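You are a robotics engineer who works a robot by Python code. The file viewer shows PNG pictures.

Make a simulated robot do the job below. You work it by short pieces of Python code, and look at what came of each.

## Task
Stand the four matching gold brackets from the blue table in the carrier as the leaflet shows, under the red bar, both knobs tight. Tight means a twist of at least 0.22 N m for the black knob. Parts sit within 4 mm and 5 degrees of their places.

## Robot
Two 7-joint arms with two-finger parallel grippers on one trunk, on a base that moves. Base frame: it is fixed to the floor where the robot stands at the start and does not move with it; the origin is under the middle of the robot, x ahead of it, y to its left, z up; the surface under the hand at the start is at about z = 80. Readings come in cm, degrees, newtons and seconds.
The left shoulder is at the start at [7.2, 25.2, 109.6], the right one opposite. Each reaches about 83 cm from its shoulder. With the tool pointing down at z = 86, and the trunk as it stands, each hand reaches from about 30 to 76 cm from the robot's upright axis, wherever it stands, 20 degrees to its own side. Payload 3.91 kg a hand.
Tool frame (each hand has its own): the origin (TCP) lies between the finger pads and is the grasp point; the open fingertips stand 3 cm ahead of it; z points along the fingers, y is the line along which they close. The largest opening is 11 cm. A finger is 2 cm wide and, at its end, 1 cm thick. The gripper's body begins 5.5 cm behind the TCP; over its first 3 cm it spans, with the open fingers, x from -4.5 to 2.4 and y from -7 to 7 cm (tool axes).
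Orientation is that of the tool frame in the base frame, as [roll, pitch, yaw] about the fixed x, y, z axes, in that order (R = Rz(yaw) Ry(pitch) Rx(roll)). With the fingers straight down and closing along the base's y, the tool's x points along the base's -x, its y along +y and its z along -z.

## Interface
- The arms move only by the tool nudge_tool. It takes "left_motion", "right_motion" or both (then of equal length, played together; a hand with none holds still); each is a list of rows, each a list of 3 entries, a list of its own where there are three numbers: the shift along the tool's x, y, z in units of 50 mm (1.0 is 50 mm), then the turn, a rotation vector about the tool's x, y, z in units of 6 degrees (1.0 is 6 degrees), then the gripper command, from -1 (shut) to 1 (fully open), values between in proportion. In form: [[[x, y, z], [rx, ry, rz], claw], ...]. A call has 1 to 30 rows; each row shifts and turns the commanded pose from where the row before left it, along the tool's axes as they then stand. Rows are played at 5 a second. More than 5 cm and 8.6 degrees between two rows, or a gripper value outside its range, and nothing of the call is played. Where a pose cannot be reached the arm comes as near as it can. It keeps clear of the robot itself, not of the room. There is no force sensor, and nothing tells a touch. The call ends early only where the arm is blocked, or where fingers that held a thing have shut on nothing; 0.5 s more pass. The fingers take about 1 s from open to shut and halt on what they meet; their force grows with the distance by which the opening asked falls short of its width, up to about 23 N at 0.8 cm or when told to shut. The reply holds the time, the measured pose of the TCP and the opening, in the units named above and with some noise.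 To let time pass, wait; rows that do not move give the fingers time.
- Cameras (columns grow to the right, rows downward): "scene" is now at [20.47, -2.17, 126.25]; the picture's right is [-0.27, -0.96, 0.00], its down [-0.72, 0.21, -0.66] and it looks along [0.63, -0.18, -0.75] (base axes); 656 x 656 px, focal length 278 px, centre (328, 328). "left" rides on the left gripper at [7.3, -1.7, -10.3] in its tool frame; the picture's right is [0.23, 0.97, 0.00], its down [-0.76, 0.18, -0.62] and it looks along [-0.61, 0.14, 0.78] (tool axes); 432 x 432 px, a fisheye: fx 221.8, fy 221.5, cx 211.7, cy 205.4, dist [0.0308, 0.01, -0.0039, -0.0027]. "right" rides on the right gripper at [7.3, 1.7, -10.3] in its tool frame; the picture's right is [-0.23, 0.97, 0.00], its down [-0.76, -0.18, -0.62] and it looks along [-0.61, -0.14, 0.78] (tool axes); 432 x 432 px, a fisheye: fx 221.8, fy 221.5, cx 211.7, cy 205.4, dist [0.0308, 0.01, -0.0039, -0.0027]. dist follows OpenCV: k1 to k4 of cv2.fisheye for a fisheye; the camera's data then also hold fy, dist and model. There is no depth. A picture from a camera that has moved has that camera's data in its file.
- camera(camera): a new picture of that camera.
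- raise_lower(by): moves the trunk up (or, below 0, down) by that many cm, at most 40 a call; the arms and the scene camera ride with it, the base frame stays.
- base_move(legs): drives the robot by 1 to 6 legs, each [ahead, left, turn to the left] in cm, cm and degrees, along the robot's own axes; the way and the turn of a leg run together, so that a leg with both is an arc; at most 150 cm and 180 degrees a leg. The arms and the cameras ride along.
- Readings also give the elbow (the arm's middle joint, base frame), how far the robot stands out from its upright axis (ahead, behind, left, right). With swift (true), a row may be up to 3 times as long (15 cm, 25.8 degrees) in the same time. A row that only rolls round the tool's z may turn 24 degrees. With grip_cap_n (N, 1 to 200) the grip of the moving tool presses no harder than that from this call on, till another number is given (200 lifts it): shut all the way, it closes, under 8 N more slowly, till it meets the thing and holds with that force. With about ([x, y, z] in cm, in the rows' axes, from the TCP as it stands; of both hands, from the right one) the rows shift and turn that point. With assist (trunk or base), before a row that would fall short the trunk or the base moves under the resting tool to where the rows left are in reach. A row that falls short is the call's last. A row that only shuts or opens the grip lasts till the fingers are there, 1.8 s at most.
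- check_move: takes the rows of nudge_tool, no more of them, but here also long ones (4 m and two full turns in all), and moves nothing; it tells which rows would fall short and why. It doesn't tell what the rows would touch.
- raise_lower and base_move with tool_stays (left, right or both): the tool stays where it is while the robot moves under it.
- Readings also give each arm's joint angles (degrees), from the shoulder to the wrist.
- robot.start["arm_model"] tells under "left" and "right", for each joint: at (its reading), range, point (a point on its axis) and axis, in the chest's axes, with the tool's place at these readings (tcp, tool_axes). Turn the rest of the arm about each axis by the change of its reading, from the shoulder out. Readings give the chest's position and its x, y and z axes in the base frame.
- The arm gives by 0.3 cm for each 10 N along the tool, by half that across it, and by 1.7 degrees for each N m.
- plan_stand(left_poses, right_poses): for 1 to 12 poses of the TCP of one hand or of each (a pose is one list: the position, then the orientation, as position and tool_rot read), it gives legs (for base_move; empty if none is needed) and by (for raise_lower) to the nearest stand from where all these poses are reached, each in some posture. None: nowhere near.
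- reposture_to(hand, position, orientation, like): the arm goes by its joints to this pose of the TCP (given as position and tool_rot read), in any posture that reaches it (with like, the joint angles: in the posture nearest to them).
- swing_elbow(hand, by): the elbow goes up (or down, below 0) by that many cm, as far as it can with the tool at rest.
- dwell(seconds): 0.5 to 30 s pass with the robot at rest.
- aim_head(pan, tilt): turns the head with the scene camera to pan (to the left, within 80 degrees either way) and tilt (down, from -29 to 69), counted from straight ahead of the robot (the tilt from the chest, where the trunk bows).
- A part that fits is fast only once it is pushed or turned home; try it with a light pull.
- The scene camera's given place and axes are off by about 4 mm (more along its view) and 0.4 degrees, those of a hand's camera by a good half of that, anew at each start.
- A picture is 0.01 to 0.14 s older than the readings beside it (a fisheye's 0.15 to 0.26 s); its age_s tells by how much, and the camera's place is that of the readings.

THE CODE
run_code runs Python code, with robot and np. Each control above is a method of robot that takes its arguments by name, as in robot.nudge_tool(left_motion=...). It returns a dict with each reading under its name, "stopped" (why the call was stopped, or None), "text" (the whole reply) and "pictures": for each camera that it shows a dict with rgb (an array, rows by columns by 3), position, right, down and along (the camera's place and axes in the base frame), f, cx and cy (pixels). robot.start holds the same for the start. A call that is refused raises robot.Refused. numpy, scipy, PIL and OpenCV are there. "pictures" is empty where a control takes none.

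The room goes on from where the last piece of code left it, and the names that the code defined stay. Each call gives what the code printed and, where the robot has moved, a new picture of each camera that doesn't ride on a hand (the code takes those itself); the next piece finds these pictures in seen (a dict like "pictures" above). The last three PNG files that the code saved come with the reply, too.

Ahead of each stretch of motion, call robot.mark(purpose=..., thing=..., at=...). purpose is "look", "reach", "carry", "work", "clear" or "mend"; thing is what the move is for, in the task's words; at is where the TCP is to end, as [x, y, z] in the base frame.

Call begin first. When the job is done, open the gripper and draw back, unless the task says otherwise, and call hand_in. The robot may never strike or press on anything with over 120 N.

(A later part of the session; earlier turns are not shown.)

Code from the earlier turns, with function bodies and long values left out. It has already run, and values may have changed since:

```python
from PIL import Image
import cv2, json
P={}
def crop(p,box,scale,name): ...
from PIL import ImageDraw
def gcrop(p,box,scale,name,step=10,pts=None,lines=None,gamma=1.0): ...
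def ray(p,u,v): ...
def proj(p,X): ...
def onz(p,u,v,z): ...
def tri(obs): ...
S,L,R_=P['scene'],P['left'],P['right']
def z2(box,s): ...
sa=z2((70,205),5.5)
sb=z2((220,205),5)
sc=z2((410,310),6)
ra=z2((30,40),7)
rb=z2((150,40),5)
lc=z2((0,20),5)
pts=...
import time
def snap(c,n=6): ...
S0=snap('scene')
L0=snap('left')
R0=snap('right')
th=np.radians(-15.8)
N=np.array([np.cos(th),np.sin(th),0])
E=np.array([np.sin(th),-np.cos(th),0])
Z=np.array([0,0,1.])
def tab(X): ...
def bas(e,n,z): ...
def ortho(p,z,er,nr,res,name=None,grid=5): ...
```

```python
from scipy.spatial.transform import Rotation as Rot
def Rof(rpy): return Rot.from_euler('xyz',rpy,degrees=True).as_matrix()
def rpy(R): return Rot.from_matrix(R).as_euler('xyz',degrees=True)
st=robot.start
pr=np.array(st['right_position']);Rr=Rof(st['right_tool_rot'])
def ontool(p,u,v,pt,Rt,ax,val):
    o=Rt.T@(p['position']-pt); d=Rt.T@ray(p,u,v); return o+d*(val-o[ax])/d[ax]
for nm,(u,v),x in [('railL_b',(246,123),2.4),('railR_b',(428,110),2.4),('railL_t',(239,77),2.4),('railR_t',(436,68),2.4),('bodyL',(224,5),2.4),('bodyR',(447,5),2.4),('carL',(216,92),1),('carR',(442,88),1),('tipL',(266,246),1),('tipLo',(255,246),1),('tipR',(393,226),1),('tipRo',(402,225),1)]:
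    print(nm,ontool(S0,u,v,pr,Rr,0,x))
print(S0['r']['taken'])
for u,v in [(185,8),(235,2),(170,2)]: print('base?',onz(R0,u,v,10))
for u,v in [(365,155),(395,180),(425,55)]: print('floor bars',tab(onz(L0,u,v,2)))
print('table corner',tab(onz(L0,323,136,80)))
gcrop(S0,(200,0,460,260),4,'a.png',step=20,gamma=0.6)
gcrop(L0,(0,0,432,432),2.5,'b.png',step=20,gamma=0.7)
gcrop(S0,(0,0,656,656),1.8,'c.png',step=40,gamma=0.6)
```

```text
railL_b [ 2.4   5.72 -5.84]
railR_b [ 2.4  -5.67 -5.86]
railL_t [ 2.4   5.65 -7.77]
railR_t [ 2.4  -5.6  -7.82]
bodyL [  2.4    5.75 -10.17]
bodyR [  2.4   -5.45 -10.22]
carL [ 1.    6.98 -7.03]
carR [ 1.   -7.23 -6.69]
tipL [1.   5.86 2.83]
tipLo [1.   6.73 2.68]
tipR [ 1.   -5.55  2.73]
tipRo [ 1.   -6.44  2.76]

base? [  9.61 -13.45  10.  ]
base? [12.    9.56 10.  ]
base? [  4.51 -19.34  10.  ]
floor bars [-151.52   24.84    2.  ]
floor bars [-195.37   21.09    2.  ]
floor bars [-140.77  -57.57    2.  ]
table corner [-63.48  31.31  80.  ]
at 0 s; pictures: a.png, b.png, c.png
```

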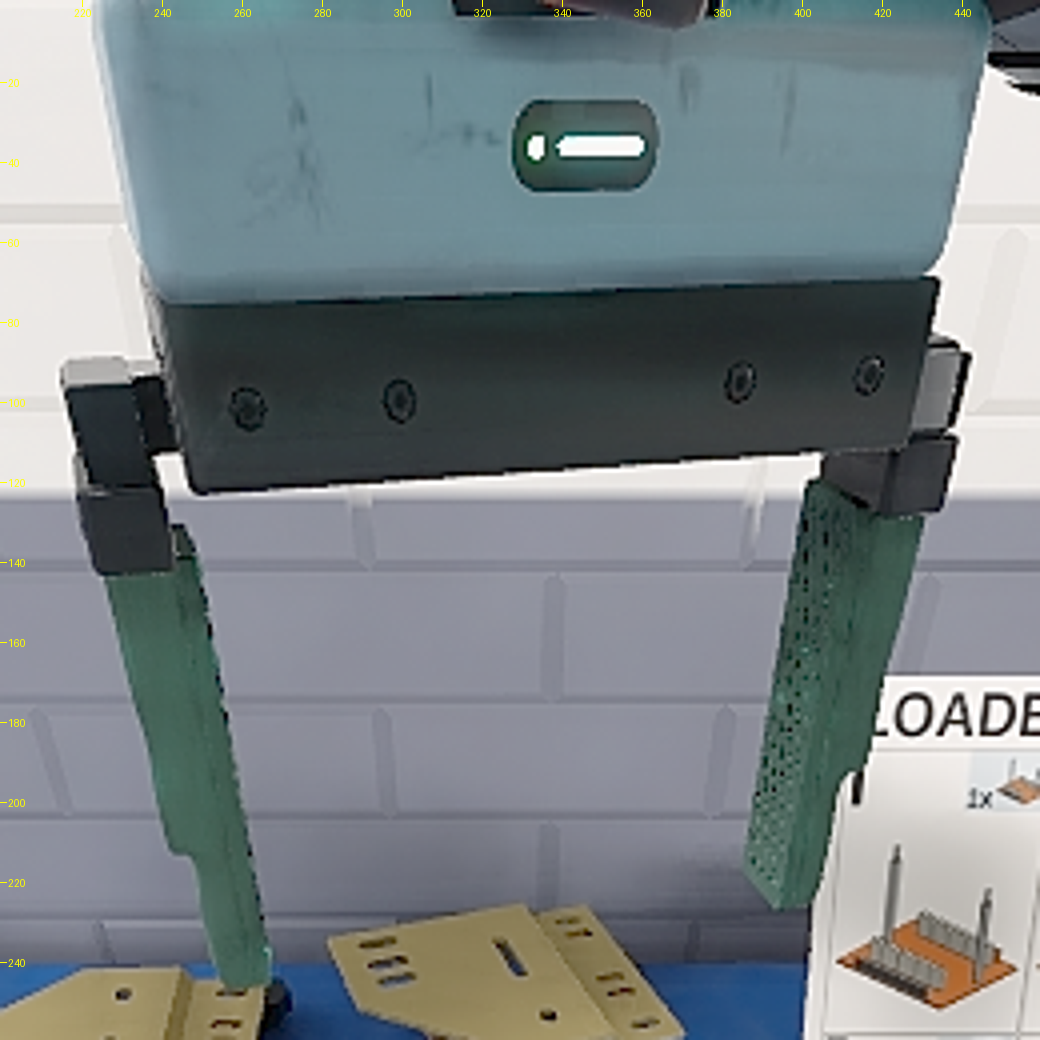

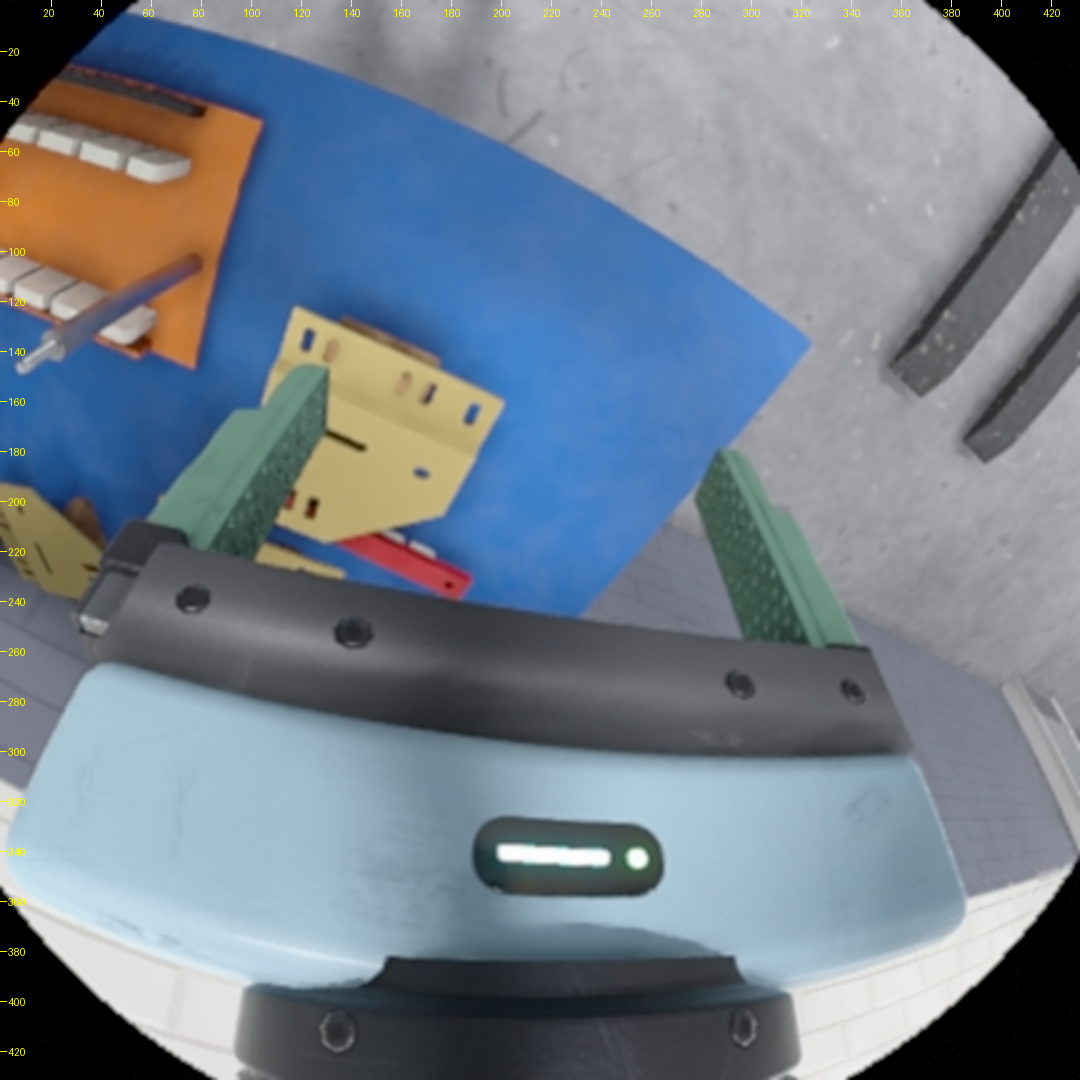

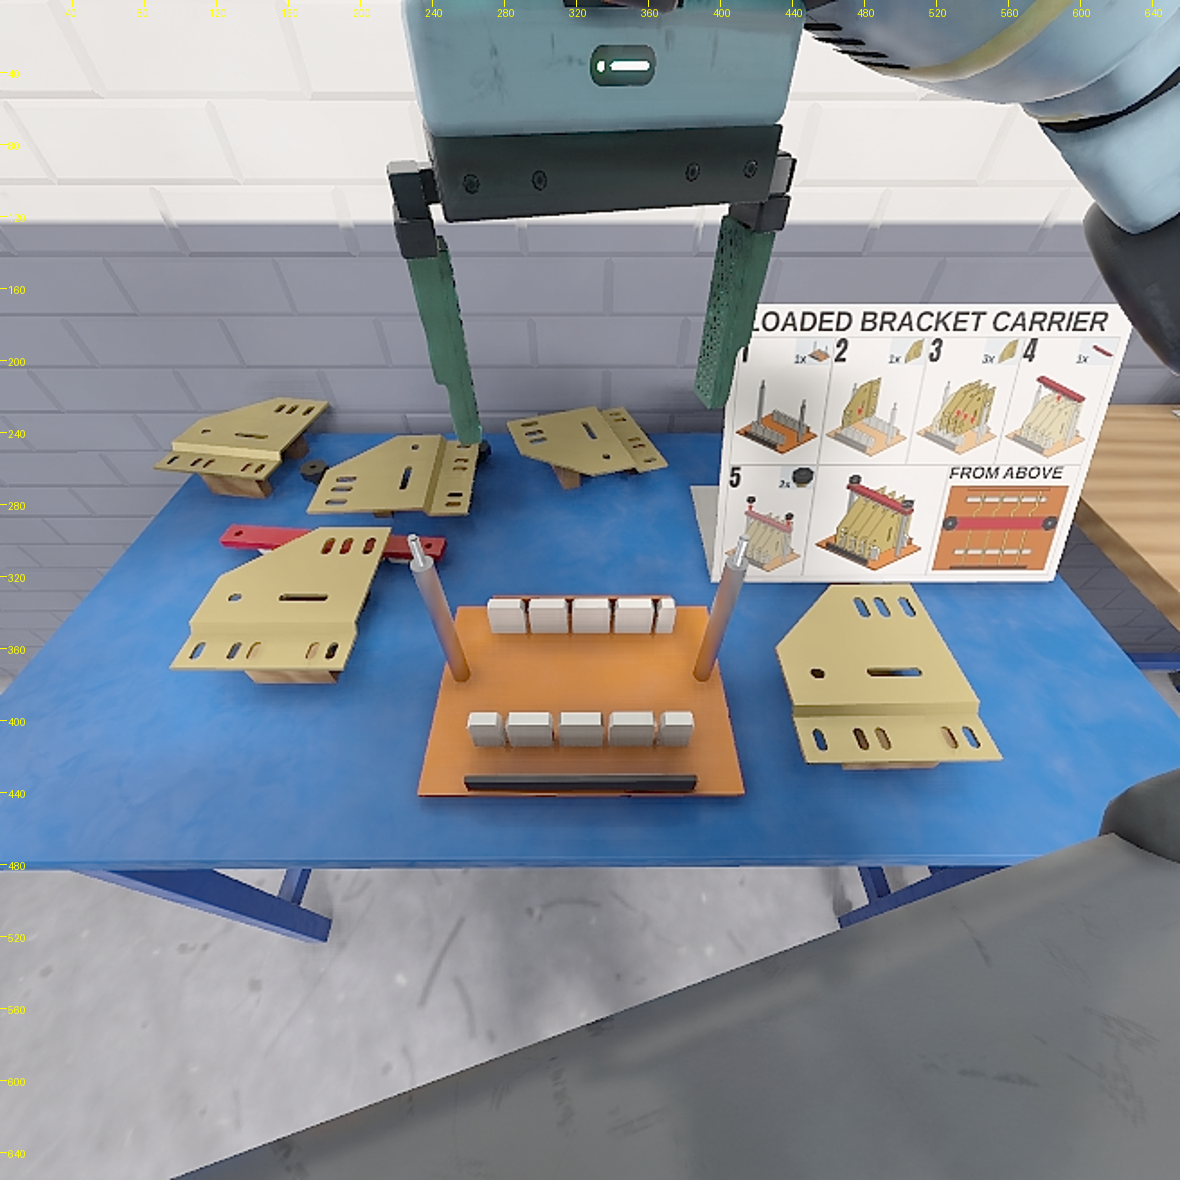

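```python
from scipy.optimize import least_squares
AM=robot.start['arm_model']
def rv(v): return Rot.from_rotvec(v).as_matrix()
def rod(a,t):
    K=np.array([[0,-a[2],a[1]],[a[2],0,-a[0]],[-a[1],a[0],0]]); return np.eye(3)+np.sin(t)*K+(1-np.cos(t))*K@K
MM={}
for h in AM:
    m=AM[h]; ax=np.array(m['axis']); ax/=np.linalg.norm(ax,axis=1)[:,None]
    U,_,V=np.linalg.svd(np.array(m['tool_axes']).T)
    MM[h]=dict(at=np.array(m['at']),rng=np.array(m['range']),pt=np.array(m['point']),ax=ax,tcp=np.array(m['tcp']),R=U@V)
def fk(h,q,chest):
    m=MM[h]; R=chest[1].copy(); t=chest[0].copy(); ps=[];axs=[]
    for i in range(7):
        ps.append(R@m['pt'][i]+t); axs.append(R@m['ax'][i])
        Ri=rod(m['ax'][i],np.radians(q[i]-m['at'][i])); t=t+R@(m['pt'][i]-Ri@m['pt'][i]); R=R@Ri
    return R@m['tcp']+t,R@m['R'],np.array(ps),np.array(axs)
def chest_of(r):
    U,_,V=np.linalg.svd(np.array(r['chest axes']).T); return (np.array(r['chest position'],float),U@V)
def ik(h,p,R,chest,q0,it=60,center=0.0):
    q=np.array(q0,float); rng=MM[h]['rng']; mid=rng.mean(1); half=(rng[:,1]-rng[:,0])/2
    for k in range(it):
        pc,Rc,ps,axs=fk(h,q,chest)
        e=np.r_[(p-pc)/20,Rot.from_matrix(R@Rc.T).as_rotvec()]
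        if np.linalg.norm(e)<1e-4 and (center==0 or k>it*0.6): break
        J=np.r_[np.cross(axs,pc-ps).T/20,axs.T]
        w=np.ones(7)
        for _ in range(2):
            Jw=J*w; Ji=Jw.T@np.linalg.inv(Jw@Jw.T+1e-3*np.eye(6)); dq=Ji@e
            if center and k<it*0.6:
                s=(q-mid)/half; dq=dq+(np.eye(7)-Ji@Jw)@(-center*s**5*w)
            bad=((q<=rng[:,0]+1e-6)&(dq<0))|((q>=rng[:,1]-1e-6)&(dq>0))
            if not bad.any(): break
            w[bad]=0
        dq*=min(1,0.3/max(np.abs(dq).max(),1e-9))
        q=np.clip(q+np.degrees(dq),rng[:,0],rng[:,1])
    pc,Rc,ps,axs=fk(h,q,chest)
    return q,np.linalg.norm(p-pc)+10*Rot.from_matrix(R@Rc.T).magnitude(),ps
ch0=chest_of(st)
for h in ['left','right']:
    p,R,ps,_=fk(h,st[h+'_joint angles'],ch0); print(p,rpy(R),ps[3],np.linalg.norm(ps[3]-ps[1]),np.linalg.norm(ps[5]-ps[3]),np.linalg.norm(p-ps[5]))
for u,v in [(270,210),(340,255),(400,272)]: print('wall',tab(onz(L0,u,v,0)))
TB=np.c_[E,N,Z]
def side_R(az,tilt,xsign):
    # tool z along azimuth az (deg, from east, ccw) tilted down; xsign=+1: tool x to the left of z (y up)
    a=np.radians(az);t=np.radians(tilt)
    z=np.array([np.cos(a)*np.cos(t),np.sin(a)*np.cos(t),-np.sin(t)]); x=xsign*np.array([-np.sin(a),np.cos(a),0])
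    return TB@np.c_[x,np.cross(z,x),z]
def down_R(xaz):
    a=np.radians(xaz); x=np.array([np.cos(a),np.sin(a),0]); z=np.array([0,0,-1.])
    return TB@np.c_[x,np.cross(z,x),z]
def pose6(p,R): return [float(v) for v in np.r_[p,rpy(R)]]
G={'B':(bas(-42.5,54.5,86),0),'C':(bas(-62,86.8,86),-9),'D':(bas(-0.4,78,86),108)}
for k,(p,az) in G.items():
    for s in [1,-1]:
        r=robot.plan_stand(left_poses=[pose6(p,side_R(az,7,s))]); print(k,s,r['text'])
        r=robot.plan_stand(left_poses=[pose6(p,side_R(az,7,s)),pose6(bas(-6,48,105),down_R(-90*s))]); print(k,s,'+car',r['text'])
```

```text
[ 46.31  28.7  110.56] [ 179.96    0.06 -179.99] [ 21.76  47.41 129.98] 33.41426344847457 30.862461104435408 18.997473516233832
[ 42.47  -8.55 116.24] [179.96   0.06 179.89] [ 36.92 -35.41 121.05] 33.415836075142835 30.858880428160678 18.997497204446294
wall [-122.16   97.47    0.  ]
wall [-224.66  107.59    0.  ]
wall [-364.97   91.27    0.  ]
B 1 legs: [[15.0, 0.0, 0.0]]
by: -10.0
B 1 +car legs: [[15.0, 0.0, 0.0], [0.0, 0.0, -15.0]]
by: 0.0
B -1 legs: [[15.0, 0.0, 0.0]]
by: -10.0
B -1 +car legs: [[15.0, 0.0, 0.0], [0.0, 0.0, -15.0]]
by: 0.0
C 1 legs: [[82.5, 67.5, 0.0]]
by: 0.0
C 1 +car legs: None
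by: None
C -1 legs: [[82.5, 67.5, 0.0]]
by: 0.0
C -1 +car legs: None
by: None
D 1 legs: [[15.0, -15.0, 0.0]]
by: 0.0
D 1 +car legs: [[15.0, -15.0, 0.0]]
by: 0.0
D -1 legs: [[0.0, 0.0, -30.0]]
by: -20.0
D -1 +car legs: [[0.0, 0.0, -30.0]]
by: -20.0
at 0 s; pictures: scene
```

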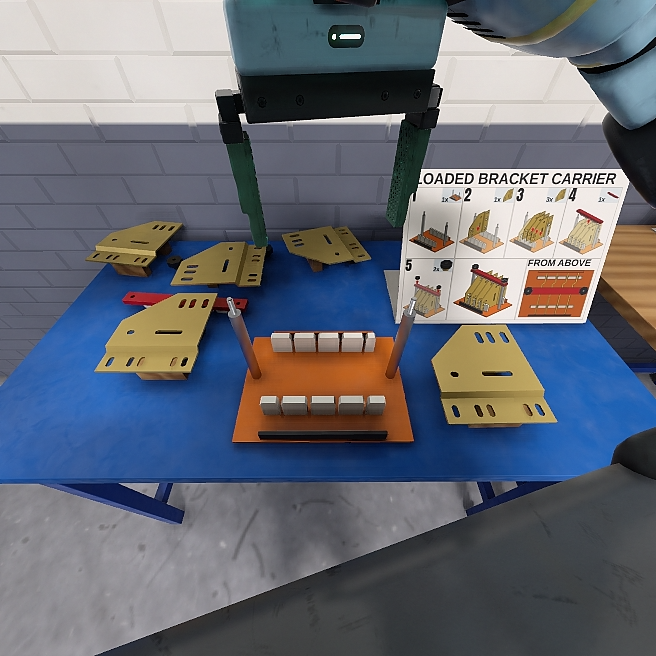

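```python
def chest_at(e,n,hd,loc=(5.45,0.0,110.57),bow=30.07):
    Rz=rv([0,0,np.radians(hd)+th]); return (bas(e,n,0)+Rz@np.array(loc),Rz@rv([0,np.radians(bow),0]))
rs_=np.random.RandomState(0)
def margin(h,q):
    r=MM[h]['rng']; return np.min(np.minimum(q-r[:,0],r[:,1]-q))
def sols(h,p,R,chest,n=14):
    out=[]
    sh=chest[0]+chest[1]@MM[h]['pt'][1]
    if np.linalg.norm(p-19*R[:,2]-sh)>64.2: return out
    r=MM[h]['rng']
    for i in range(n):
        q,e,ps=ik(h,p,R,chest,rs_.uniform(r[:,0],r[:,1])*0.8,it=50,center=0.2)
        if e<0.05: out.append((margin(h,q),q,ps))
    return sorted(out,key=lambda s:-s[0])
def show(nm,h,p,R,chest,k=2):
    s=sols(h,p,R,chest); seen_=[]
    if not s: print('  ',nm,'none')
    for m,q,ps in s:
        if np.sign(q[5]) in seen_: continue
        seen_.append(np.sign(q[5])); print('  ',nm,round(m),q.round(),'elb',tab(ps[3]).round())
t0=time.time()
for stand in [(0,12,0),(-10,14,0),(-15,14,-10)]:
    ch=chest_at(*stand); print(stand)
    for s in [1,-1]:
        show(f'B{s}','left',G['B'][0],side_R(0,7,s),ch)
        show(f'D{s}','left',G['D'][0],side_R(100,7,s),ch)
        show(f'car{s}','left',bas(-6,48,100),down_R(-90*s),ch)
        show(f'A{s}','right',bas(30.5,46,86),side_R(180,7,s),ch)
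        show(f'Dr{s}','right',G['D'][0],side_R(100,7,s),ch)
print(time.time()-t0)
for stand in [(-35,16,-20),(-45,16,-15),(-55,16,-20),(-65,16,-30)]:
    ch=chest_at(*stand); print(stand)
    for s in [1,-1]:
        show(f'C{s}','left',G['C'][0],side_R(-9,7,s),ch)
        show(f'C{s} 10','left',G['C'][0],side_R(10,7,s),ch)
        show(f'car{s}','left',bas(-6,48,100),down_R(-90*s),ch)
```

```text
(0, 12, 0)
   B1 26 [ 96.  76. -99.  74.  -4.  89. -33.] elb [-57.  29. 105.]
   B1 16 [ -41.  130.   -5.   74. -141.  -99.  115.] elb [-51.  40. 114.]
   D1 24 [ 74.   1. -64.  78. -41. -73. -10.] elb [-23.  43.  86.]
   D1 8 [ 55. -15. -33.  78. 116.  52. 151.] elb [-15.  35.  82.]
   car1 21 [134.  25. -85. 123. -74.  92. -82.] elb [-37.  50. 117.]
   car1 21 [131.  25. -83. 123. 105. -94.  99.] elb [-37.  50. 116.]
   A1 34 [-24. 110.   1. 110.  17.  65. 121.] elb [ 56.  30. 114.]
   A1 29 [ 13.  46.  14. 110. 131. -86.   6.] elb [50. 15. 87.]
   Dr1 21 [ 59.  -0. -42.  87. 143.  42. -37.] elb [23. 37. 82.]
   Dr1 20 [ 111.   11. -116.   87.  -11.  -69. -152.] elb [ 29.  52. 103.]
   B-1 25 [ 96.  76. -99.  74.  -4.  89. 147.] elb [-57.  29. 105.]
   B-1 12 [ -41.  121.    7.   74. -152.  -94.  -57.] elb [-53.  37. 112.]
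   D-1 18 [ 109.    2. -114.   78.   -0.  -87. -154.] elb [-24.  52. 102.]
   D-1 18 [ 64.  -5. -48.  78. 128.  64. -20.] elb [-20.  39.  83.]
   car-1 none
   A-1 34 [ 88.  87. -97. 110.  -6.  63. -36.] elb [ 58.  23. 107.]
   A-1 17 [ -28.  130.  -12.  110. -142.  -76.  101.] elb [ 51.  39. 118.]
   Dr-1 36 [ 107.   13. -110.   87.  -15.  -68.   22.] elb [ 30.  51. 101.]
   Dr-1 19 [ 56.  -4. -36.  87. 143.  39. 136.] elb [21. 36. 81.]
(-10, 14, 0)
   B1 31 [ 29.  55.  -3.  96. -43.  84.   1.] elb [-62.  24.  90.]
   B1 7 [ 40.  72. -30.  96. 157. -73. 164.] elb [-66.  26.  98.]
   D1 11 [ 83. -12. -78.  62. -34. -80.  -0.] elb [-25.  47.  91.]
   D1 2 [ 71. -17. -58.  62. 126.  71. 170.] elb [-23.  43.  87.]
   car1 30 [139.   7. -90. 112. 109. -85. 104.] elb [-36.  53. 121.]
   car1 27 [136.   7. -87. 112. -73.  88. -75.] elb [-36.  53. 119.]
   A1 34 [ 26.  93. -39.  96.  -3.  81. 137.] elb [ 49.  24. 109.]
   A1 20 [  4.  57.  21.  96. 142. -95.  -6.] elb [44. 16. 93.]
   Dr1 28 [ 47.   5. -26. 101. -21. -36. 121.] elb [17. 34. 79.]
   Dr1 12 [ 59.  20. -46. 101. 152.  45. -31.] elb [25. 38. 82.]
   B-1 30 [-36. 117.  13.  96.  23.  73. 124.] elb [-65.  37. 113.]
   B-1 0 [ 133.   14.  147.   96. -110. -114.  -92.] elb [-45.  53. 114.]
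   D-1 9 [ 104.  -14. -110.   62.   -0.  -87. -159.] elb [-25.  51. 100.]
   D-1 4 [ 67. -19. -52.  62. 121.  67. -13.] elb [-22.  41.  86.]
   car-1 none
   A-1 34 [ 13.  95. -28.  96.  -1.  81. -45.] elb [ 48.  24. 110.]
   A-1 18 [ -28.  128.  -23.   96. -146.  -92.  100.] elb [ 42.  39. 118.]
   Dr-1 43 [ 86.  32. -83. 101. -26. -58.   3.] elb [30. 46. 93.]
   Dr-1 7 [ 49.   9. -30. 101. 157.  38. 128.] elb [19. 35. 79.]
(-15, 14, -10)
   B1 36 [-21.  84.  15. 108.  -6.  62. -34.] elb [-71.  31. 106.]
   B1 21 [ -24.  126.  -17.  108. -137.  -77.  101.] elb [-63.  47. 118.]
   D1 16 [ 94.  -7. -93.  63. -16. -92.  11.] elb [-27.  53.  95.]
   D1 3 [ 64. -20. -41.  63. 111.  68. 165.] elb [-22.  42.  85.]
   car1 28 [137.   9. -89. 112. 107. -87. 113.] elb [-35.  57. 120.]
   car1 26 [135.   9. -87. 112. -74.  89. -67.] elb [-35.  57. 118.]
   A1 24 [  99.   77. -103.   81.   -8.   91.  146.] elb [ 44.  21. 105.]
   A1 12 [  37.   58.   -8.   81.  140. -103.   -6.] elb [40. 17. 92.]
   Dr1 31 [ 57.   8. -38.  93. -16. -33. 128.] elb [17. 33. 81.]
   Dr1 8 [ 69.  19. -58.  93. 156.  39. -24.] elb [23. 37. 86.]
   B-1 34 [ 31.  92. -42. 108.   3.  61. 138.] elb [-71.  33. 109.]
   B-1 32 [  7.  47.  21. 108. 132. -81.   5.] elb [-64.  24.  88.]
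   D-1 12 [ 109.  -11. -116.   63.   10.  -93. -153.] elb [-24.  55. 102.]
   D-1 8 [ 70. -15. -52.  63. 123.  75. -11.] elb [-24.  45.  86.]
   car-1 25 [134.   9. -86. 112. 105. -90. -66.] elb [-35.  58. 118.]
   A-1 24 [ 93.  77. -95.  81. -10.  91. -32.] elb [ 44.  20. 105.]
   A-1 3 [ 63.  75. -56.  81. 161. -93. 156.] elb [ 43.  19. 101.]
   Dr-1 49 [ 90.  26. -86.  93. -26. -48.   4.] elb [27. 41. 94.]
   Dr-1 3 [ 60.  12. -43.  93. 161.  34. 137.] elb [19. 34. 82.]
4.529011964797974
(-35, 16, -20)
   C1 none
   C1 10 37 [ 95.  63. -95.  45.  10.  78. -27.] elb [-77.  56. 102.]
   C1 10 14 [ 110.   61. -127.   45. -150.  -81.  146.] elb [-76.  58. 105.]
   car1 9 [137. -14. -91.  77. -73.  89. -69.] elb [-36.  56. 119.]
   car1 9 [133. -14. -87.  77. 102. -93. 112.] elb [-36.  57. 117.]
   C-1 none
   C-1 10 26 [ 63.  46.  -2.  45. 122. -89.  -2.] elb [-74.  54.  92.]
   C-1 10 16 [ 89.  63. -83.  45.   3.  78. 156.] elb [-78.  55. 101.]
   car-1 9 [136. -14. -89.  77. -75.  90. 111.] elb [-36.  56. 118.]
   car-1 9 [133. -14. -87.  77. 103. -92. -68.] elb [-36.  57. 117.]
(-45, 16, -15)
   C1 none
   C1 10 53 [ 96.  53. -90.  55.   3.  62. -23.] elb [-86.  56. 101.]
   C1 10 17 [ 115.   49. -130.   55. -145.  -67.  143.] elb [-84.  58. 106.]
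   car1 none
   C-1 none
   C-1 10 40 [ 68.  38. -16.  55. 122. -75.   3.] elb [-82.  53.  90.]
   C-1 10 17 [100.  53. -96.  55.   8.  62. 155.] elb [-86.  56. 101.]
   car-1 none
(-55, 16, -20)
   C1 35 [ 95.  41. -81.  39.  -9.  80. -18.] elb [-86.  61.  99.]
   C1 15 [ 112.   38. -132.   39. -148.  -83.  147.] elb [-84.  63. 104.]
   C1 10 62 [ 69.  47. -38.  68. -39.  53.   0.] elb [-92.  55.  92.]
   C1 10 6 [  61.   20.   12.   68.   91.  -80. -166.] elb [-81.  53.  84.]
   car1 none
   C-1 24 [ 79.  30. -17.  39. 115. -91.  -3.] elb [-83.  59.  92.]
   C-1 22 [ 109.   39. -123.   39.   24.   81.  150.] elb [-85.  63. 103.]
   C-1 10 50 [ 61.  34. -11.  68. 114. -65.  11.] elb [-88.  53.  87.]
   C-1 10 24 [ 104.   55. -104.   68.   19.   49.  148.] elb [-93.  59. 103.]
   car-1 none
(-65, 16, -30)
   C1 51 [ 87.  52. -71.  58. -12.  64. -16.] elb [-95.  64.  98.]
   C1 16 [ 116.   48. -131.   58. -147.  -68.  142.] elb [-92.  67. 106.]
   C1 10 65 [ 58.  50. -29.  79. -44.  41.   6.] elb [-98.  58.  91.]
   C1 10 12 [ -47.  135.   20.   79. -106.  -57.  116.] elb [-91.  67. 112.]
   car1 none
   C-1 39 [ 67.  37. -18.  58. 123. -76.   3.] elb [-91.  61.  90.]
   C-1 14 [ 96.  53. -89.  58.   1.  63. 158.] elb [-94.  65. 100.]
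   C-1 10 44 [ 53.  42. -15.  79. 120. -48.  14.] elb [-96.  57.  88.]
   C-1 10 32 [ 101.   62. -100.   79.   26.   36.  140.] elb [-99.  64. 103.]
   car-1 none
at 0 s; pictures: none, as the robot has not moved
```

```python
def raydist(p,u,v,A,B):
    d=ray(p,u,v); a=(B-A)/np.linalg.norm(B-A); n=np.cross(d,a); n/=np.linalg.norm(n)
    s=np.linalg.lstsq(np.c_[d,-a],A-p['position'],rcond=None)[0]
    return abs((A-p['position'])@n),s[1]
_,_,ps,_=fk('right',st['right_joint angles'],ch0)
for u,v in [(448,12),(480,38),(520,50),(560,57),(580,75),(605,108),(603,130),(620,165),(655,205)]: print(np.round(raydist(S0,u,v,ps[5],ps[3]),1),end=' ')
gcrop(S0,(255,322,395,362),10,'a.png',step=5)
gcrop(S0,(250,388,395,448),10,'b.png',step=5)
gcrop(R0,(150,45,290,170),9,'c.png',step=5)
```

```text
[ 4.9 10.3] [ 4.8 12.8] [ 4.  15.6] [ 3.  18.2] [ 2.9 20.3] [ 3. 24.] [ 3.8 25.5] [ 4.4 29.7] [ 4.6 37.2]
at 0 s; pictures: a.png, b.png, c.png
```

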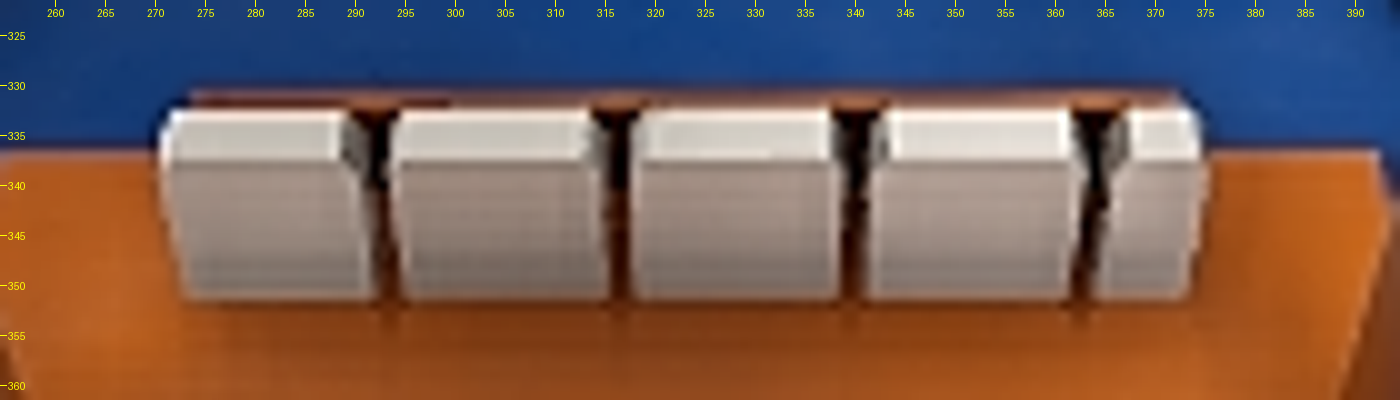

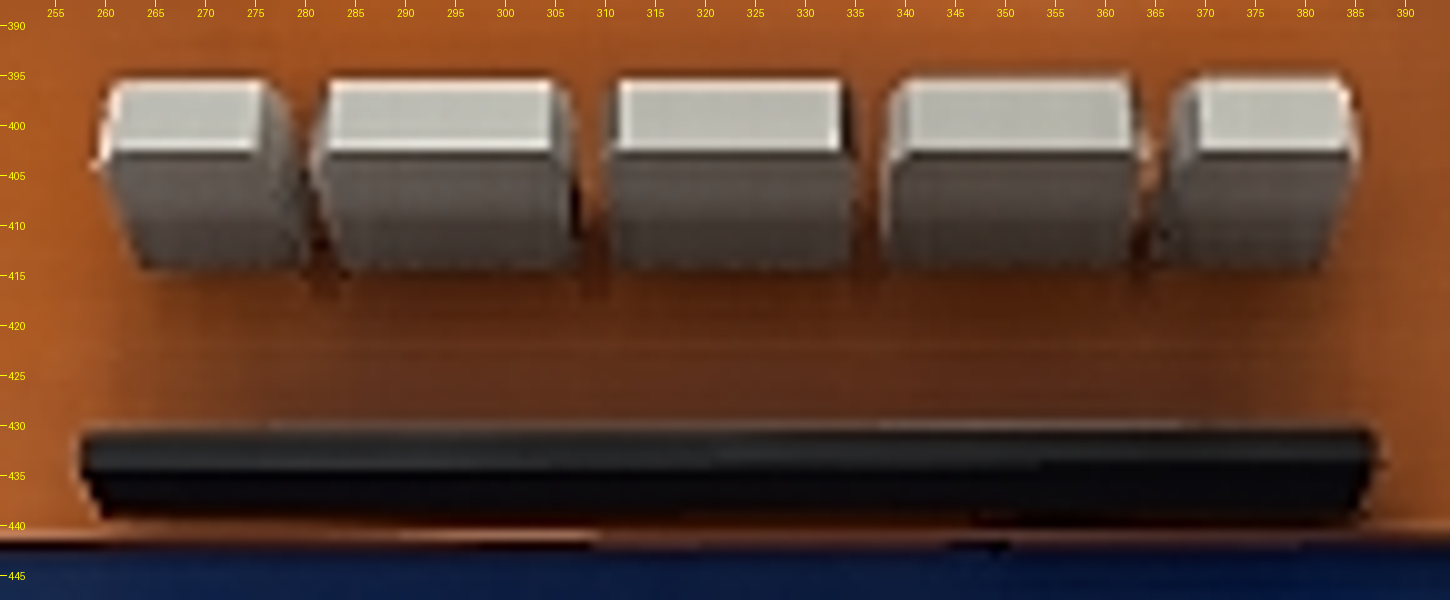

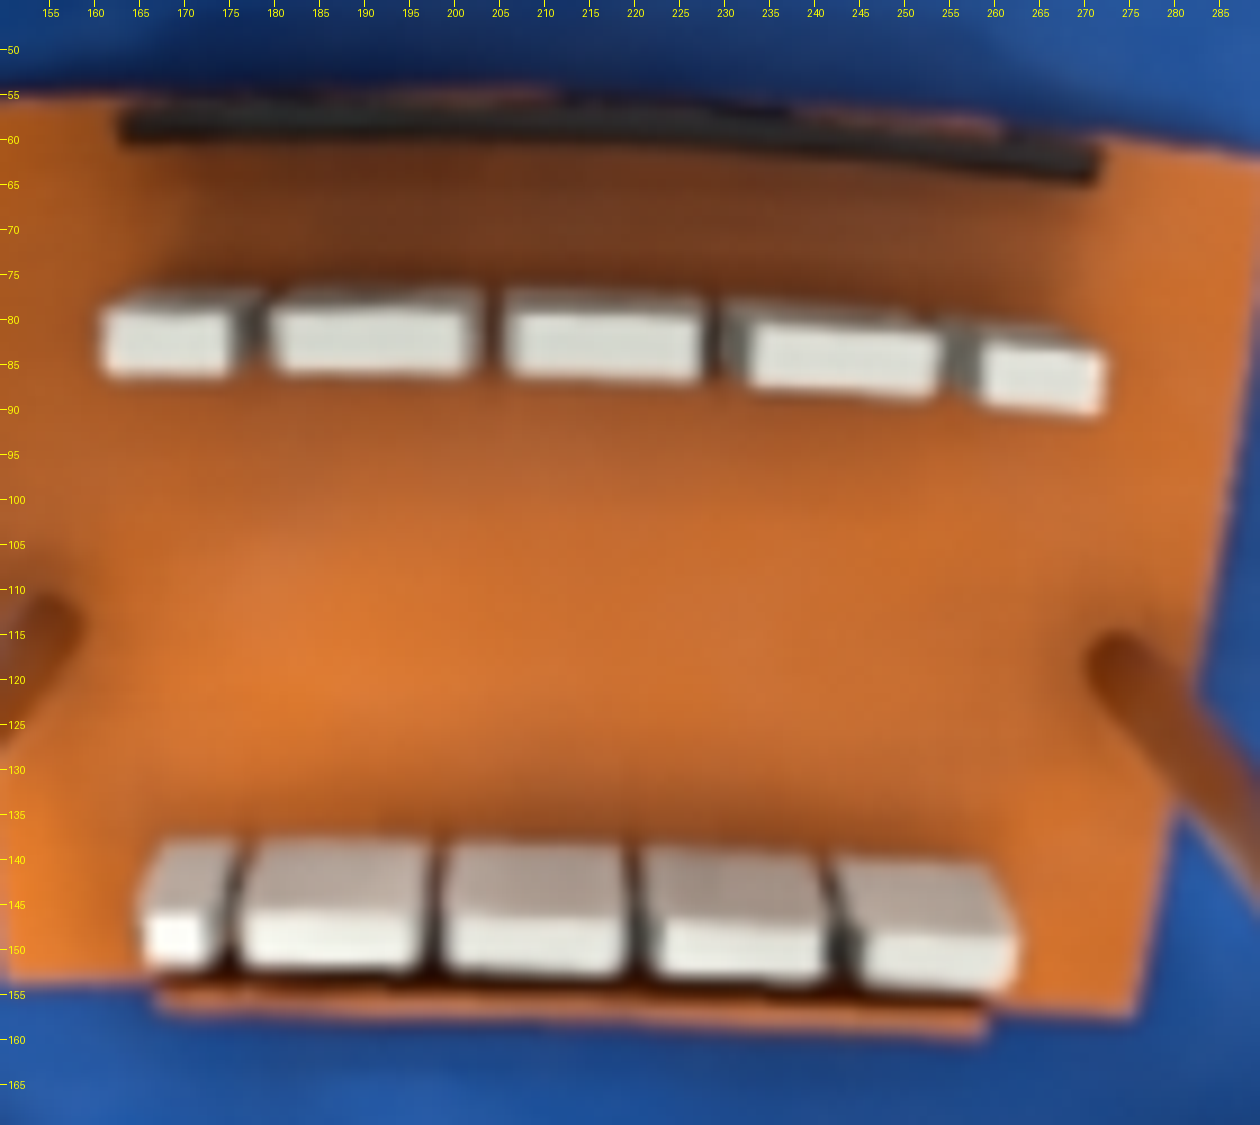

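```python
PAR={};PRI={}
def addp(k,v,s): PAR[k]=float(v);PRI[k]=(float(v),float(s))
for c,sp,sr in [('scene',.3,.3),('left',.17,.17),('right',.17,.17)]:
    for i in range(3): addp(f'{c}.t{i}',0,sp*(1.6 if i==2 else 1)); addp(f'{c}.r{i}',0,sr)
for k,v,s in [('e',-4.35,5),('n',48.3,5),('psi',0,5),('z',80.9,1),('hw',14.6,1),('n0',-12.3,1),('n1',9.1,1),('b0',-12.0,1),('b1',-11.4,1),('hb',2,1),('lb',10,1),
  ('nc',-6.9,1),('fc',6,1),('tc',1.2,.2),('hc',4,1),('p',4.4,.3),('sw',.45,.1),('st',.95,.15),('hl',9.6,.5),('w0',8.4,1),('w1',9,1),('hwall',2,1),('px',12.6,.5),('ph',16.9,1),('pt',19.6,1),('pr',.9,.1),('sr',.3,.1)]: addp('car.'+k,v,s)
for k,v,s in [('Lm',14.5,.5),('Ls',15.6,.5),('Lt',19.4,.5),('H',16.7,.5),('cu',8.3,.5),('cw',8.2,.5),('j',1.15,.2),('t',.28,.08),('hu',11.2,.5),('hw',13.5,.5)]: addp('br.'+k,v,s)
for nm,e,n,a in [('A',31.3,56.4,-90),('B',-27.3,65.6,-90),('C',-44.9,95.7,-99),('D',-15.9,89.4,18),('M',-38.3,67.8,0)]:
    addp(nm+'.e',e,5);addp(nm+'.n',n,5);addp(nm+'.a',a,10)
addp('br.z',86.05,1)
def camc(p,P_=None):
    P_=P_ or PAR; c=p['cam']; q=dict(p)
    R=np.c_[p['right'],p['down'],p['along']]
    q['position']=p['position']+R@np.array([P_[f'{c}.t{i}'] for i in range(3)])
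    R=R@rv(np.radians([P_[f'{c}.r{i}'] for i in range(3)]))
    g=p.get('grp')
    if g and g+'.x' in P_:
        Rz=rv([0,0,np.radians(P_[g+'.a'])]); c0=bas(-4,48,0)
        q['position']=Rz@(q['position']-c0)+c0+bas(P_[g+'.x'],P_[g+'.y'],0); R=Rz@R
    q['right'],q['down'],q['along']=R.T; return q
def prism(poly,ext): poly=np.array(poly,float); return np.r_[poly,poly+np.array(ext,float)]
def box(x0,x1,y0,y1,z0,z1): return prism([[x0,y0,z0],[x1,y0,z0],[x1,y1,z0],[x0,y1,z0]],[0,0,z1-z0])
def cyl(x,y,r,z0,z1,k=24): a=np.arange(k)*2*np.pi/k; return prism(np.c_[x+r*np.cos(a),y+r*np.sin(a),np.full(k,z0)],[0,0,z1-z0])
class NS:
    def __init__(s,P_,pre): s.P=P_;s.pre=pre
    def __getattr__(s,k): return s.P[s.pre+k]
def br_local(P_):
    b=NS(P_,'br.');t=b.t/2   # axes u,w,n (right handed)
    return [prism([[0,0,-t],[b.Lm,0,-t],[b.Lm,b.H,-t],[b.cu,b.H,-t],[0,b.H-b.cw,-t]],[0,0,2*t]),
            prism([[b.Lm,0,-t],[b.Ls,0,b.j-t],[b.Ls,b.H,b.j-t],[b.Lm,b.H,-t]],[0,0,2*t]),
            box(b.Ls,b.Lt,0,b.H,b.j-t,b.j+t)]
def car_local(P_):
    c=NS(P_,'car.'); o=[box(-c.hw,c.hw,c.n0,c.n1,-.8,0),box(-c.lb,c.lb,c.b0,c.b1,0,c.hb),box(-c.lb,c.lb,c.w0,c.w1,0,c.hwall)]
    d=(c.st-c.sw)/2;hch=.5
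    for n,off in [(c.nc,0),(c.fc,P_['br.j'])]:
        s=[(i-1.5)*c.p+off for i in range(4)]
        for a,b in zip([-c.hl]+[x+c.sw/2 for x in s],[x-c.sw/2 for x in s]+[c.hl]):
            y=n-c.tc/2
            o.append(prism([[a,y,0],[b,y,0],[b,y,c.hc-hch],[b-d,y,c.hc],[a+d,y,c.hc],[a,y,c.hc-hch]],[0,c.tc,0]))
    for s in [-1,1]: o+=[cyl(s*c.px,0,c.pr,0,c.ph),cyl(s*c.px,0,c.sr,c.ph,c.pt)]
    return o
LOCAL={'car':car_local}
def frame(obj,P_=None,p=None):
    P_=P_ or PAR
    if obj=='car': return bas(P_['car.e'],P_['car.n'],P_['car.z']),TB@rv([0,0,np.radians(P_['car.psi'])])
    if obj in FREE:
        h,t0,R0=FREE[obj]; dR=rv(np.radians([P_[f'{obj}.r{i}'] for i in range(3)])); dt=np.array([P_[f'{obj}.t{i}'] for i in range(3)])
        if h is None: return t0+dt,dR@R0
        pt,Rt=p['tool'][h]; return pt+Rt@(dR@t0+dt),Rt@dR@R0
    R=TB@rv([0,0,np.radians(P_[obj+'.a'])])@np.diag([1,1 if obj=='M' else -1,-1.])
    return bas(P_[obj+'.e'],P_[obj+'.n'],P_['br.z']),R
FREE={}
def local(obj,P_): return LOCAL.get(obj,br_local)(P_)
POBS=[];EOBS=[]
def fit(free,pobs=None,eobs=None,verbose=True):
    pobs=POBS if pobs is None else pobs; eobs=EOBS if eobs is None else eobs
    ks=[k for k in PAR if any(k.startswith(f) if f.endswith('.') else k==f for f in free)]
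    mu=np.array([PRI[k][0] for k in ks]);sg=np.array([PRI[k][1] for k in ks])
    def res(x,split=False):
        P_=dict(PAR);P_.update(zip(ks,x));cc={};lv={};out=[]
        def C(p):
            if id(p) not in cc: cc[id(p)]=camc(p,P_)
            return cc[id(p)]
        for p,obj,fn,uv,s in pobs:
            t,R=frame(obj,P_,p) if obj else (np.zeros(3),TB)
            out.append((proj(C(p),t+R@np.array(fn(P_)))[0]-uv)/s)
        for p,obj,i0,i1,tt,uv,nr,s in eobs:
            if obj not in lv: lv[obj]=np.vstack(local(obj,P_))
            V=lv[obj];t,R=frame(obj,P_,p);X=(V[i0]*(1-tt[:,None])+V[i1]*tt[:,None])@R.T+t
            d=((proj(C(p),X)-uv)*nr).sum(1)
            out.append(d if split else np.sign(d)*np.sqrt(np.log1p((d/.5)**2))*.5/s)
        if split: return out
        return np.concatenate(out+[(x-mu)/sg])
    r=least_squares(res,[PAR[k] for k in ks],x_scale=np.minimum(sg,1),max_nfev=25)
    PAR.update(zip(ks,r.x))
    if verbose:
        sd=np.sqrt(np.diag(np.linalg.inv(r.jac.T@r.jac)))
        print(' '.join(f'{k}={v:.2f}({s:.2f})' for k,v,s in zip(ks,r.x,sd)))
        o=res(r.x,True)
        if pobs: print('pt rms',np.sqrt(np.mean(np.concatenate(o[:len(pobs)])**2)).round(2))
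        print('edge mad',[(e[0]['cam'][0],e[1],len(d),float(np.median(abs(d)).round(2))) for e,d in zip(eobs,o[len(pobs):])][-14:])
def cf(s): return lambda P_,co=compile(s,'','eval'):eval(co,{'c':NS(P_,'car.'),'b':NS(P_,'br.'),'P':P_})
MAP={id(S):S0,id(L):L0,id(R_):R0}
defs={'fl_long':'(b.Lt,0,b.j)','fl_top':'(b.Lt,b.H,b.j)','m_long':'(b.Lm,0,-b.t/2)','m_top':'(b.Lm,b.H,-b.t/2)','ch_top':'(b.cu,b.H,-b.t/2)','ch_n':'(0,b.H-b.cw,-b.t/2)','n_long':'(0,0,-b.t/2)','hole':'(b.hu,b.hw,-b.t/2)'}
cdefs={'c_nl':'(-c.hw,c.n0,0)','c_fl':'(-c.hw,c.n1,0)','c_nr':'(c.hw,c.n0,0)','c_fr':'(c.hw,c.n1,0)','postL_tip':'(-c.px,0,c.pt)','postR_tip':'(c.px,0,c.pt)','postL_sh':'(-c.px,0,c.ph)','postR_sh':'(c.px,0,c.ph)'}
for k,o in pts.items():
    for p,u,v in o:
        if k in cdefs: POBS.append((MAP[id(p)],'car',cf(cdefs[k]),np.array([u,v]),.5))
        elif k[2:] in defs: POBS.append((MAP[id(p)],k[0],cf(defs[k[2:]]),np.array([u,v]),.5))
for p,s,u,v in [(S0,'(-c.lb,c.b0,0)',259.5,439.3),(S0,'(-c.lb,c.b0,c.hb)',257.5,434.6),(S0,'(c.lb,c.b1,c.hb)',387,430.4),(R0,'(c.lb,c.b1,c.hb)',162.7,60.3),
 (S0,'(-c.lb,c.w1,c.hwall)',273.5,330.3),(R0,'(-c.lb,c.w1,c.hwall)',259,160),(R0,'(c.lb,c.w1,c.hwall)',166.7,157),(R0,'(c.lb,c.w0,c.hwall)',166.5,154),
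 (S0,'(-c.hl,c.nc-c.tc/2,0)',263.3,414.5),(S0,'(-c.hl,c.fc-c.tc/2,0)',272.8,351.5),(R0,'(c.hl,c.fc-c.tc/2,0)',167.3,137.7),
 (S0,'(-c.p/2,c.nc-c.tc/2,c.hc)',308,402.5),(R0,'(-c.p/2,c.nc,c.hc)',230.1,83.7),(S0,'(-c.p/2+b.j,c.fc-c.tc/2,c.hc)',316,337.5),(R0,'(-c.p/2+b.j,c.fc,c.hc)',220.9,150)]:
    POBS.append((p,'car',cf(s),np.array([u,v]),.5))
for o,k,uv in [('C','fl_long',sa(417,338)),('C','fl_top',sa(85,302)),('C','n_long',sa(619,101)),('C','ch_n',sa(463,88)),('C','hole',sa(244,191)),('D','fl_long',sb(632,106)),('D','fl_top',sb(757,271)),('D','n_long',sb(308,148)),('D','ch_top',sb(545,294)),('M','n_long',sa(553,436)),('M','fl_long',sa(1046,441)),('M','hole',sa(884,239))]:
    POBS.append((S0,o,cf(defs[k]),np.array(uv),.6))
fit(['scene.','left.','right.','car.','br.','A.','B.','C.','D.','M.'])
def topo(k):
    faces=[list(range(k)),list(range(k,2*k))]+[[i,(i+1)%k,(i+1)%k+k,i+k] for i in range(k)]
    ed=[(i,(i+1)%k,0,2+i) for i in range(k)]+[(i+k,(i+1)%k+k,1,2+i) for i in range(k)]+[(i,i+k,2+(i-1)%k,2+i) for i in range(k)]
    return faces,ed
def planes(V):
    f,_=topo(len(V)//2);c=V.mean(0);Ns=[];ds=[]
    for a in f:
        n=np.cross(V[a[1]]-V[a[0]],V[a[2]]-V[a[1]]);n/=np.linalg.norm(n)+1e-12
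        if n@(V[a[0]]-c)<0:n=-n
        Ns.append(n);ds.append(n@V[a[0]])
    return np.array(Ns),np.array(ds)
def grip_solids(pt,Rt,w,m=0.15):
    o=[box(-4.5-m,2.4+m,-5.8-m,5.8+m,-24,-5.6+m)]
    for s in [-1,1]:
        a,b=sorted([s*(w/2-m*(w>1)),s*(w/2+1.6+m)]); o.append(box(-1.1-m,1.1+m,a,b,-7.5,3+m))
        o.append(box(-2.4,2.4,a,b,-7.5,-4.3))
    return [v@Rt.T+pt for v in o]
def hidden(o,X,PL,eps=0.02):
    h=np.zeros(len(X),bool);D=X-o
    for Ns,ds in PL:
        num=(ds-eps)-Ns@o; den=D@Ns.T
        with np.errstate(all='ignore'): t=num/den
        tin=np.where(den<0,t,-np.inf).max(1);tout=np.where(den>0,t,np.inf).min(1)
        h|=(np.maximum(tin,0)<np.minimum(tout,1))
    return h
def samples(p,objs,step=3.0,alledges=False):
    q=camc(p);o=q['position'];W={};PL=[]
    for ob in objs:
        t,R=frame(ob,PAR,p);W[ob]=[v@R.T+t for v in local(ob,PAR)];PL+=[planes(v) for v in W[ob]]
    for h,(pt,Rt) in p.get('tool',{}).items(): PL+=[planes(v) for v in grip_solids(pt,Rt,p['w'][h])]
    out={}
    for ob in objs:
        I0=[];I1=[];T=[];base=0
        for V in W[ob]:
            Ns,ds=planes(V);fr=Ns@o-ds>0;k=len(V)//2
            for a,b,f1,f2 in topo(k)[1]:
                sil=fr[f1]!=fr[f2]
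                if not(sil or (fr[f1] and (alledges or ob in LOCAL) and Ns[f1]@Ns[f2]<.6)): continue
                uv=proj(q,V[[a,b]]);n=min(int(np.linalg.norm(uv[0]-uv[1])/step),200)
                if n<1: 
                    if k>10 and np.linalg.norm(uv[0]-uv[1])>0.8: n=1
                    else: continue
                for t in (np.arange(n)+1)/(n+1): I0.append(base+a);I1.append(base+b);T.append(t)
            base+=len(V)
        if not T: continue
        V=np.vstack(W[ob]);I0=np.array(I0);I1=np.array(I1);T=np.array(T)
        X=V[I0]*(1-T[:,None])+V[I1]*T[:,None];uv=proj(q,X);tg=proj(q,X+1e-3*(V[I1]-V[I0]))-uv;tg/=np.linalg.norm(tg,axis=1)[:,None]+1e-12
        Hh=p['rgb'].shape[0]
        ok=~hidden(o,X,PL)&(uv>6).all(1)&(uv<Hh-7).all(1)&((X-o)@q['along']>0.5)
        if p.get('model')=='fisheye': ok&=np.hypot(uv[:,0]-p['cx'],uv[:,1]-p['cy'])<245
        out[ob]=(I0[ok],I1[ok],T[ok],uv[ok],np.c_[-tg[ok,1],tg[ok,0]])
    return out
def measure(p,objs,use=None,rng=2.0,sig=1.0):
    sm=samples(p,objs);img=p['rgb'].astype(np.float32);res=[]
    if not sm: return res
    AU=np.vstack([s[3] for s in sm.values()]);AN=np.vstack([s[4] for s in sm.values()])
    for ob,(I0,I1,T,uv,nr) in sm.items():
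        if (use and ob not in use) or len(T)<3: continue
        d=AU[None]-uv[:,None];dn=abs((d*nr[:,None]).sum(2));dt=abs(d[...,0]*nr[:,None,1]-d[...,1]*nr[:,None,0])
        crowd=((dn>0.35)&(dn<2.5)&(dt<2)&(abs(nr@AN.T)>.8)).any(1)
        s=np.arange(-rng-1,rng+1.01,.125);tg=np.c_[nr[:,1],-nr[:,0]];pr=0
        for k in [-1,0,1]:
            m=(uv[:,None]+s[None,:,None]*nr[:,None]+k*tg[:,None]).astype(np.float32)
            pr=pr+cv2.remap(img,m[...,0],m[...,1],cv2.INTER_CUBIC)/3
        g=np.linalg.norm(pr[:,12:]-pr[:,:-12],axis=2);s2=s[6:-6]
        i=(g*np.exp(-.5*(s2/(2.5*rng))**2)).argmax(1);gm=g[np.arange(len(i)),i]
        ok=(gm>14)&(i>0)&(i<len(s2)-1)&~crowd
        if ok.sum()>2: res.append((p,ob,I0[ok],I1[ok],T[ok],(uv+s2[i][:,None]*nr)[ok],nr[ok],sig))
    return res
def overlay(p,objs,box_=None,scale=None,name='a.png',gamma=0.8,only=None):
    sm=samples(p,objs,step=1.5,alledges=True)
    if box_ is None:
        U=np.vstack([s[3] for k,s in sm.items() if not only or k in only]);Hh=p['rgb'].shape[0]
        box_=tuple(int(x) for x in np.clip(np.r_[U.min(0)-12,U.max(0)+12],0,Hh))
    scale=scale or min(10,1100/max(box_[2]-box_[0],box_[3]-box_[1]))
    gcrop(p,box_,scale,name,step=20,gamma=gamma);im=Image.open(name);d=ImageDraw.Draw(im)
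    for s in sm.values():
        for u,v in s[3]:
            x,y=(u+.5-box_[0])*scale,(v+.5-box_[1])*scale;d.rectangle([x-.5,y-.5,x+.5,y+.5],fill=(0,255,0))
    im.save(name)
for p in [S0,L0,R0]:
    p['tool']={h:(np.array(st[h+'_position']),Rof(st[h+'_tool_rot'])) for h in ['left','right']};p['w']={'left':11,'right':11}
OBJ=['car','A','B','C','D','M']
for it in range(2):
    EOBS=sum([measure(p,OBJ) for p in [S0,L0,R0]],[])
    fit(['scene.','left.','right.','car.','br.','A.','B.','C.','D.','M.'],verbose=it==1)
overlay(S0,OBJ,(220,285,570,455),4,'a.png');overlay(R0,OBJ,(30,40,400,260),3.6,'b.png');overlay(S0,OBJ,(75,210,385,390),4.4,'c.png')
```

```text
scene.t0=0.14(0.16) scene.r0=-0.10(0.12) scene.t1=-0.07(0.15) scene.r1=0.01(0.11) scene.t2=0.33(0.19) scene.r2=-0.21(0.10) left.t0=0.10(0.15) left.r0=0.10(0.13) left.t1=-0.13(0.13) left.r1=0.01(0.14) left.t2=-0.26(0.19) left.r2=0.05(0.13) right.t0=0.04(0.14) right.r0=-0.15(0.13) right.t1=0.14(0.13) right.r1=0.02(0.11) right.t2=0.18(0.18) right.r2=0.20(0.11) car.e=-4.15(0.15) car.n=48.44(0.19) car.psi=0.28(0.15) car.z=80.71(0.31) car.hw=14.57(0.09) car.n0=-12.28(0.10) car.n1=9.28(0.12) car.b0=-11.95(0.12) car.b1=-11.32(0.12) car.hb=1.87(0.20) car.lb=10.11(0.08) car.nc=-7.23(0.11) car.fc=6.03(0.12) car.tc=1.24(0.14) car.hc=4.47(0.15) car.p=4.62(0.11) car.sw=0.45(0.10) car.st=0.95(0.15) car.hl=10.15(0.08) car.w0=8.22(0.19) car.w1=8.97(0.19) car.hwall=2.42(0.26) car.px=12.54(0.08) car.ph=16.77(0.15) car.pt=19.56(0.16) car.pr=0.90(0.10) car.sr=0.30(0.10) br.Lm=14.19(0.11) br.Ls=15.60(0.50) br.Lt=19.00(0.13) br.H=16.70(0.11) br.cu=7.98(0.09) br.cw=8.06(0.08) br.j=0.96(0.05) br.t=0.28(0.07) br.hu=11.00(0.09) br.hw=13.56(0.10) A.e=31.25(0.32) A.n=56.73(0.24) A.a=-88.75(0.20) B.e=-27.00(0.17) B.n=65.54(0.28) B.a=-90.10(0.23) C.e=-44.80(0.29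) C.n=95.33(0.49) C.a=-98.73(0.49) D.e=-15.96(0.19) D.n=89.40(0.44) D.a=19.15(0.51) M.e=-38.01(0.23) M.n=68.23(0.34) M.a=4.49(0.63) br.z=85.81(0.29)
pt rms 0.54
edge mad []
scene.t0=0.16(0.15) scene.r0=-0.12(0.08) scene.t1=-0.13(0.13) scene.r1=-0.07(0.09) scene.t2=0.40(0.18) scene.r2=-0.24(0.09) left.t0=0.11(0.15) left.r0=0.11(0.10) left.t1=-0.14(0.13) left.r1=-0.01(0.12) left.t2=-0.28(0.18) left.r2=0.10(0.10) right.t0=0.03(0.14) right.r0=-0.15(0.10) right.t1=0.12(0.12) right.r1=0.09(0.09) right.t2=0.20(0.18) right.r2=0.23(0.10) car.e=-4.20(0.14) car.n=48.39(0.18) car.psi=0.33(0.12) car.z=80.87(0.29) car.hw=14.53(0.08) car.n0=-12.25(0.08) car.n1=9.26(0.08) car.b0=-11.83(0.08) car.b1=-11.22(0.07) car.hb=1.78(0.11) car.lb=10.08(0.07) car.nc=-7.19(0.05) car.fc=6.01(0.05) car.tc=1.23(0.03) car.hc=4.46(0.05) car.p=4.61(0.04) car.sw=0.41(0.09) car.st=1.03(0.09) car.hl=10.05(0.07) car.w0=8.25(0.11) car.w1=8.96(0.12) car.hwall=2.38(0.16) car.px=12.51(0.07) car.ph=16.70(0.11) car.pt=19.46(0.13) car.pr=0.89(0.01) car.sr=0.35(0.03) br.Lm=14.21(0.09) br.Ls=16.08(0.10) br.Lt=19.02(0.11) br.H=16.62(0.10) br.cu=7.98(0.07) br.cw=8.05(0.07) br.j=0.98(0.03) br.t=0.15(0.04) br.hu=11.01(0.08) br.hw=13.49(0.09) A.e=31.09(0.30) A.n=56.75(0.23) A.a=-88.79(0.16) B.e=-27.09(0.16) B.n=65.54(0.26) B.a=-89.91(0.18) C.e=-44.88(0.26) C.n=95.30(0.43) C.a=-98.48(0.40) D.e=-16.03(0.17) D.n=89.13(0.39) D.a=19.27(0.39) M.e=-38.11(0.20) M.n=68.21(0.29) M.a=4.35(0.44) br.z=85.94(0.27)
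pt rms 0.61
edge mad [('s', 'car', 501, 0.13), ('s', 'A', 169, 0.13), ('s', 'B', 154, 0.27), ('s', 'C', 99, 0.25), ('s', 'D', 82, 0.25), ('s', 'M', 82, 0.42), ('l', 'car', 184, 0.13), ('l', 'B', 97, 0.12), ('l', 'D', 10, 0.2), ('r', 'car', 417, 0.25), ('r', 'A', 154, 0.15), ('r', 'B', 65, 0.15), ('r', 'D', 12, 0.15), ('r', 'M', 19, 0.26)]
at 0 s; pictures: a.png, b.png, c.png
```

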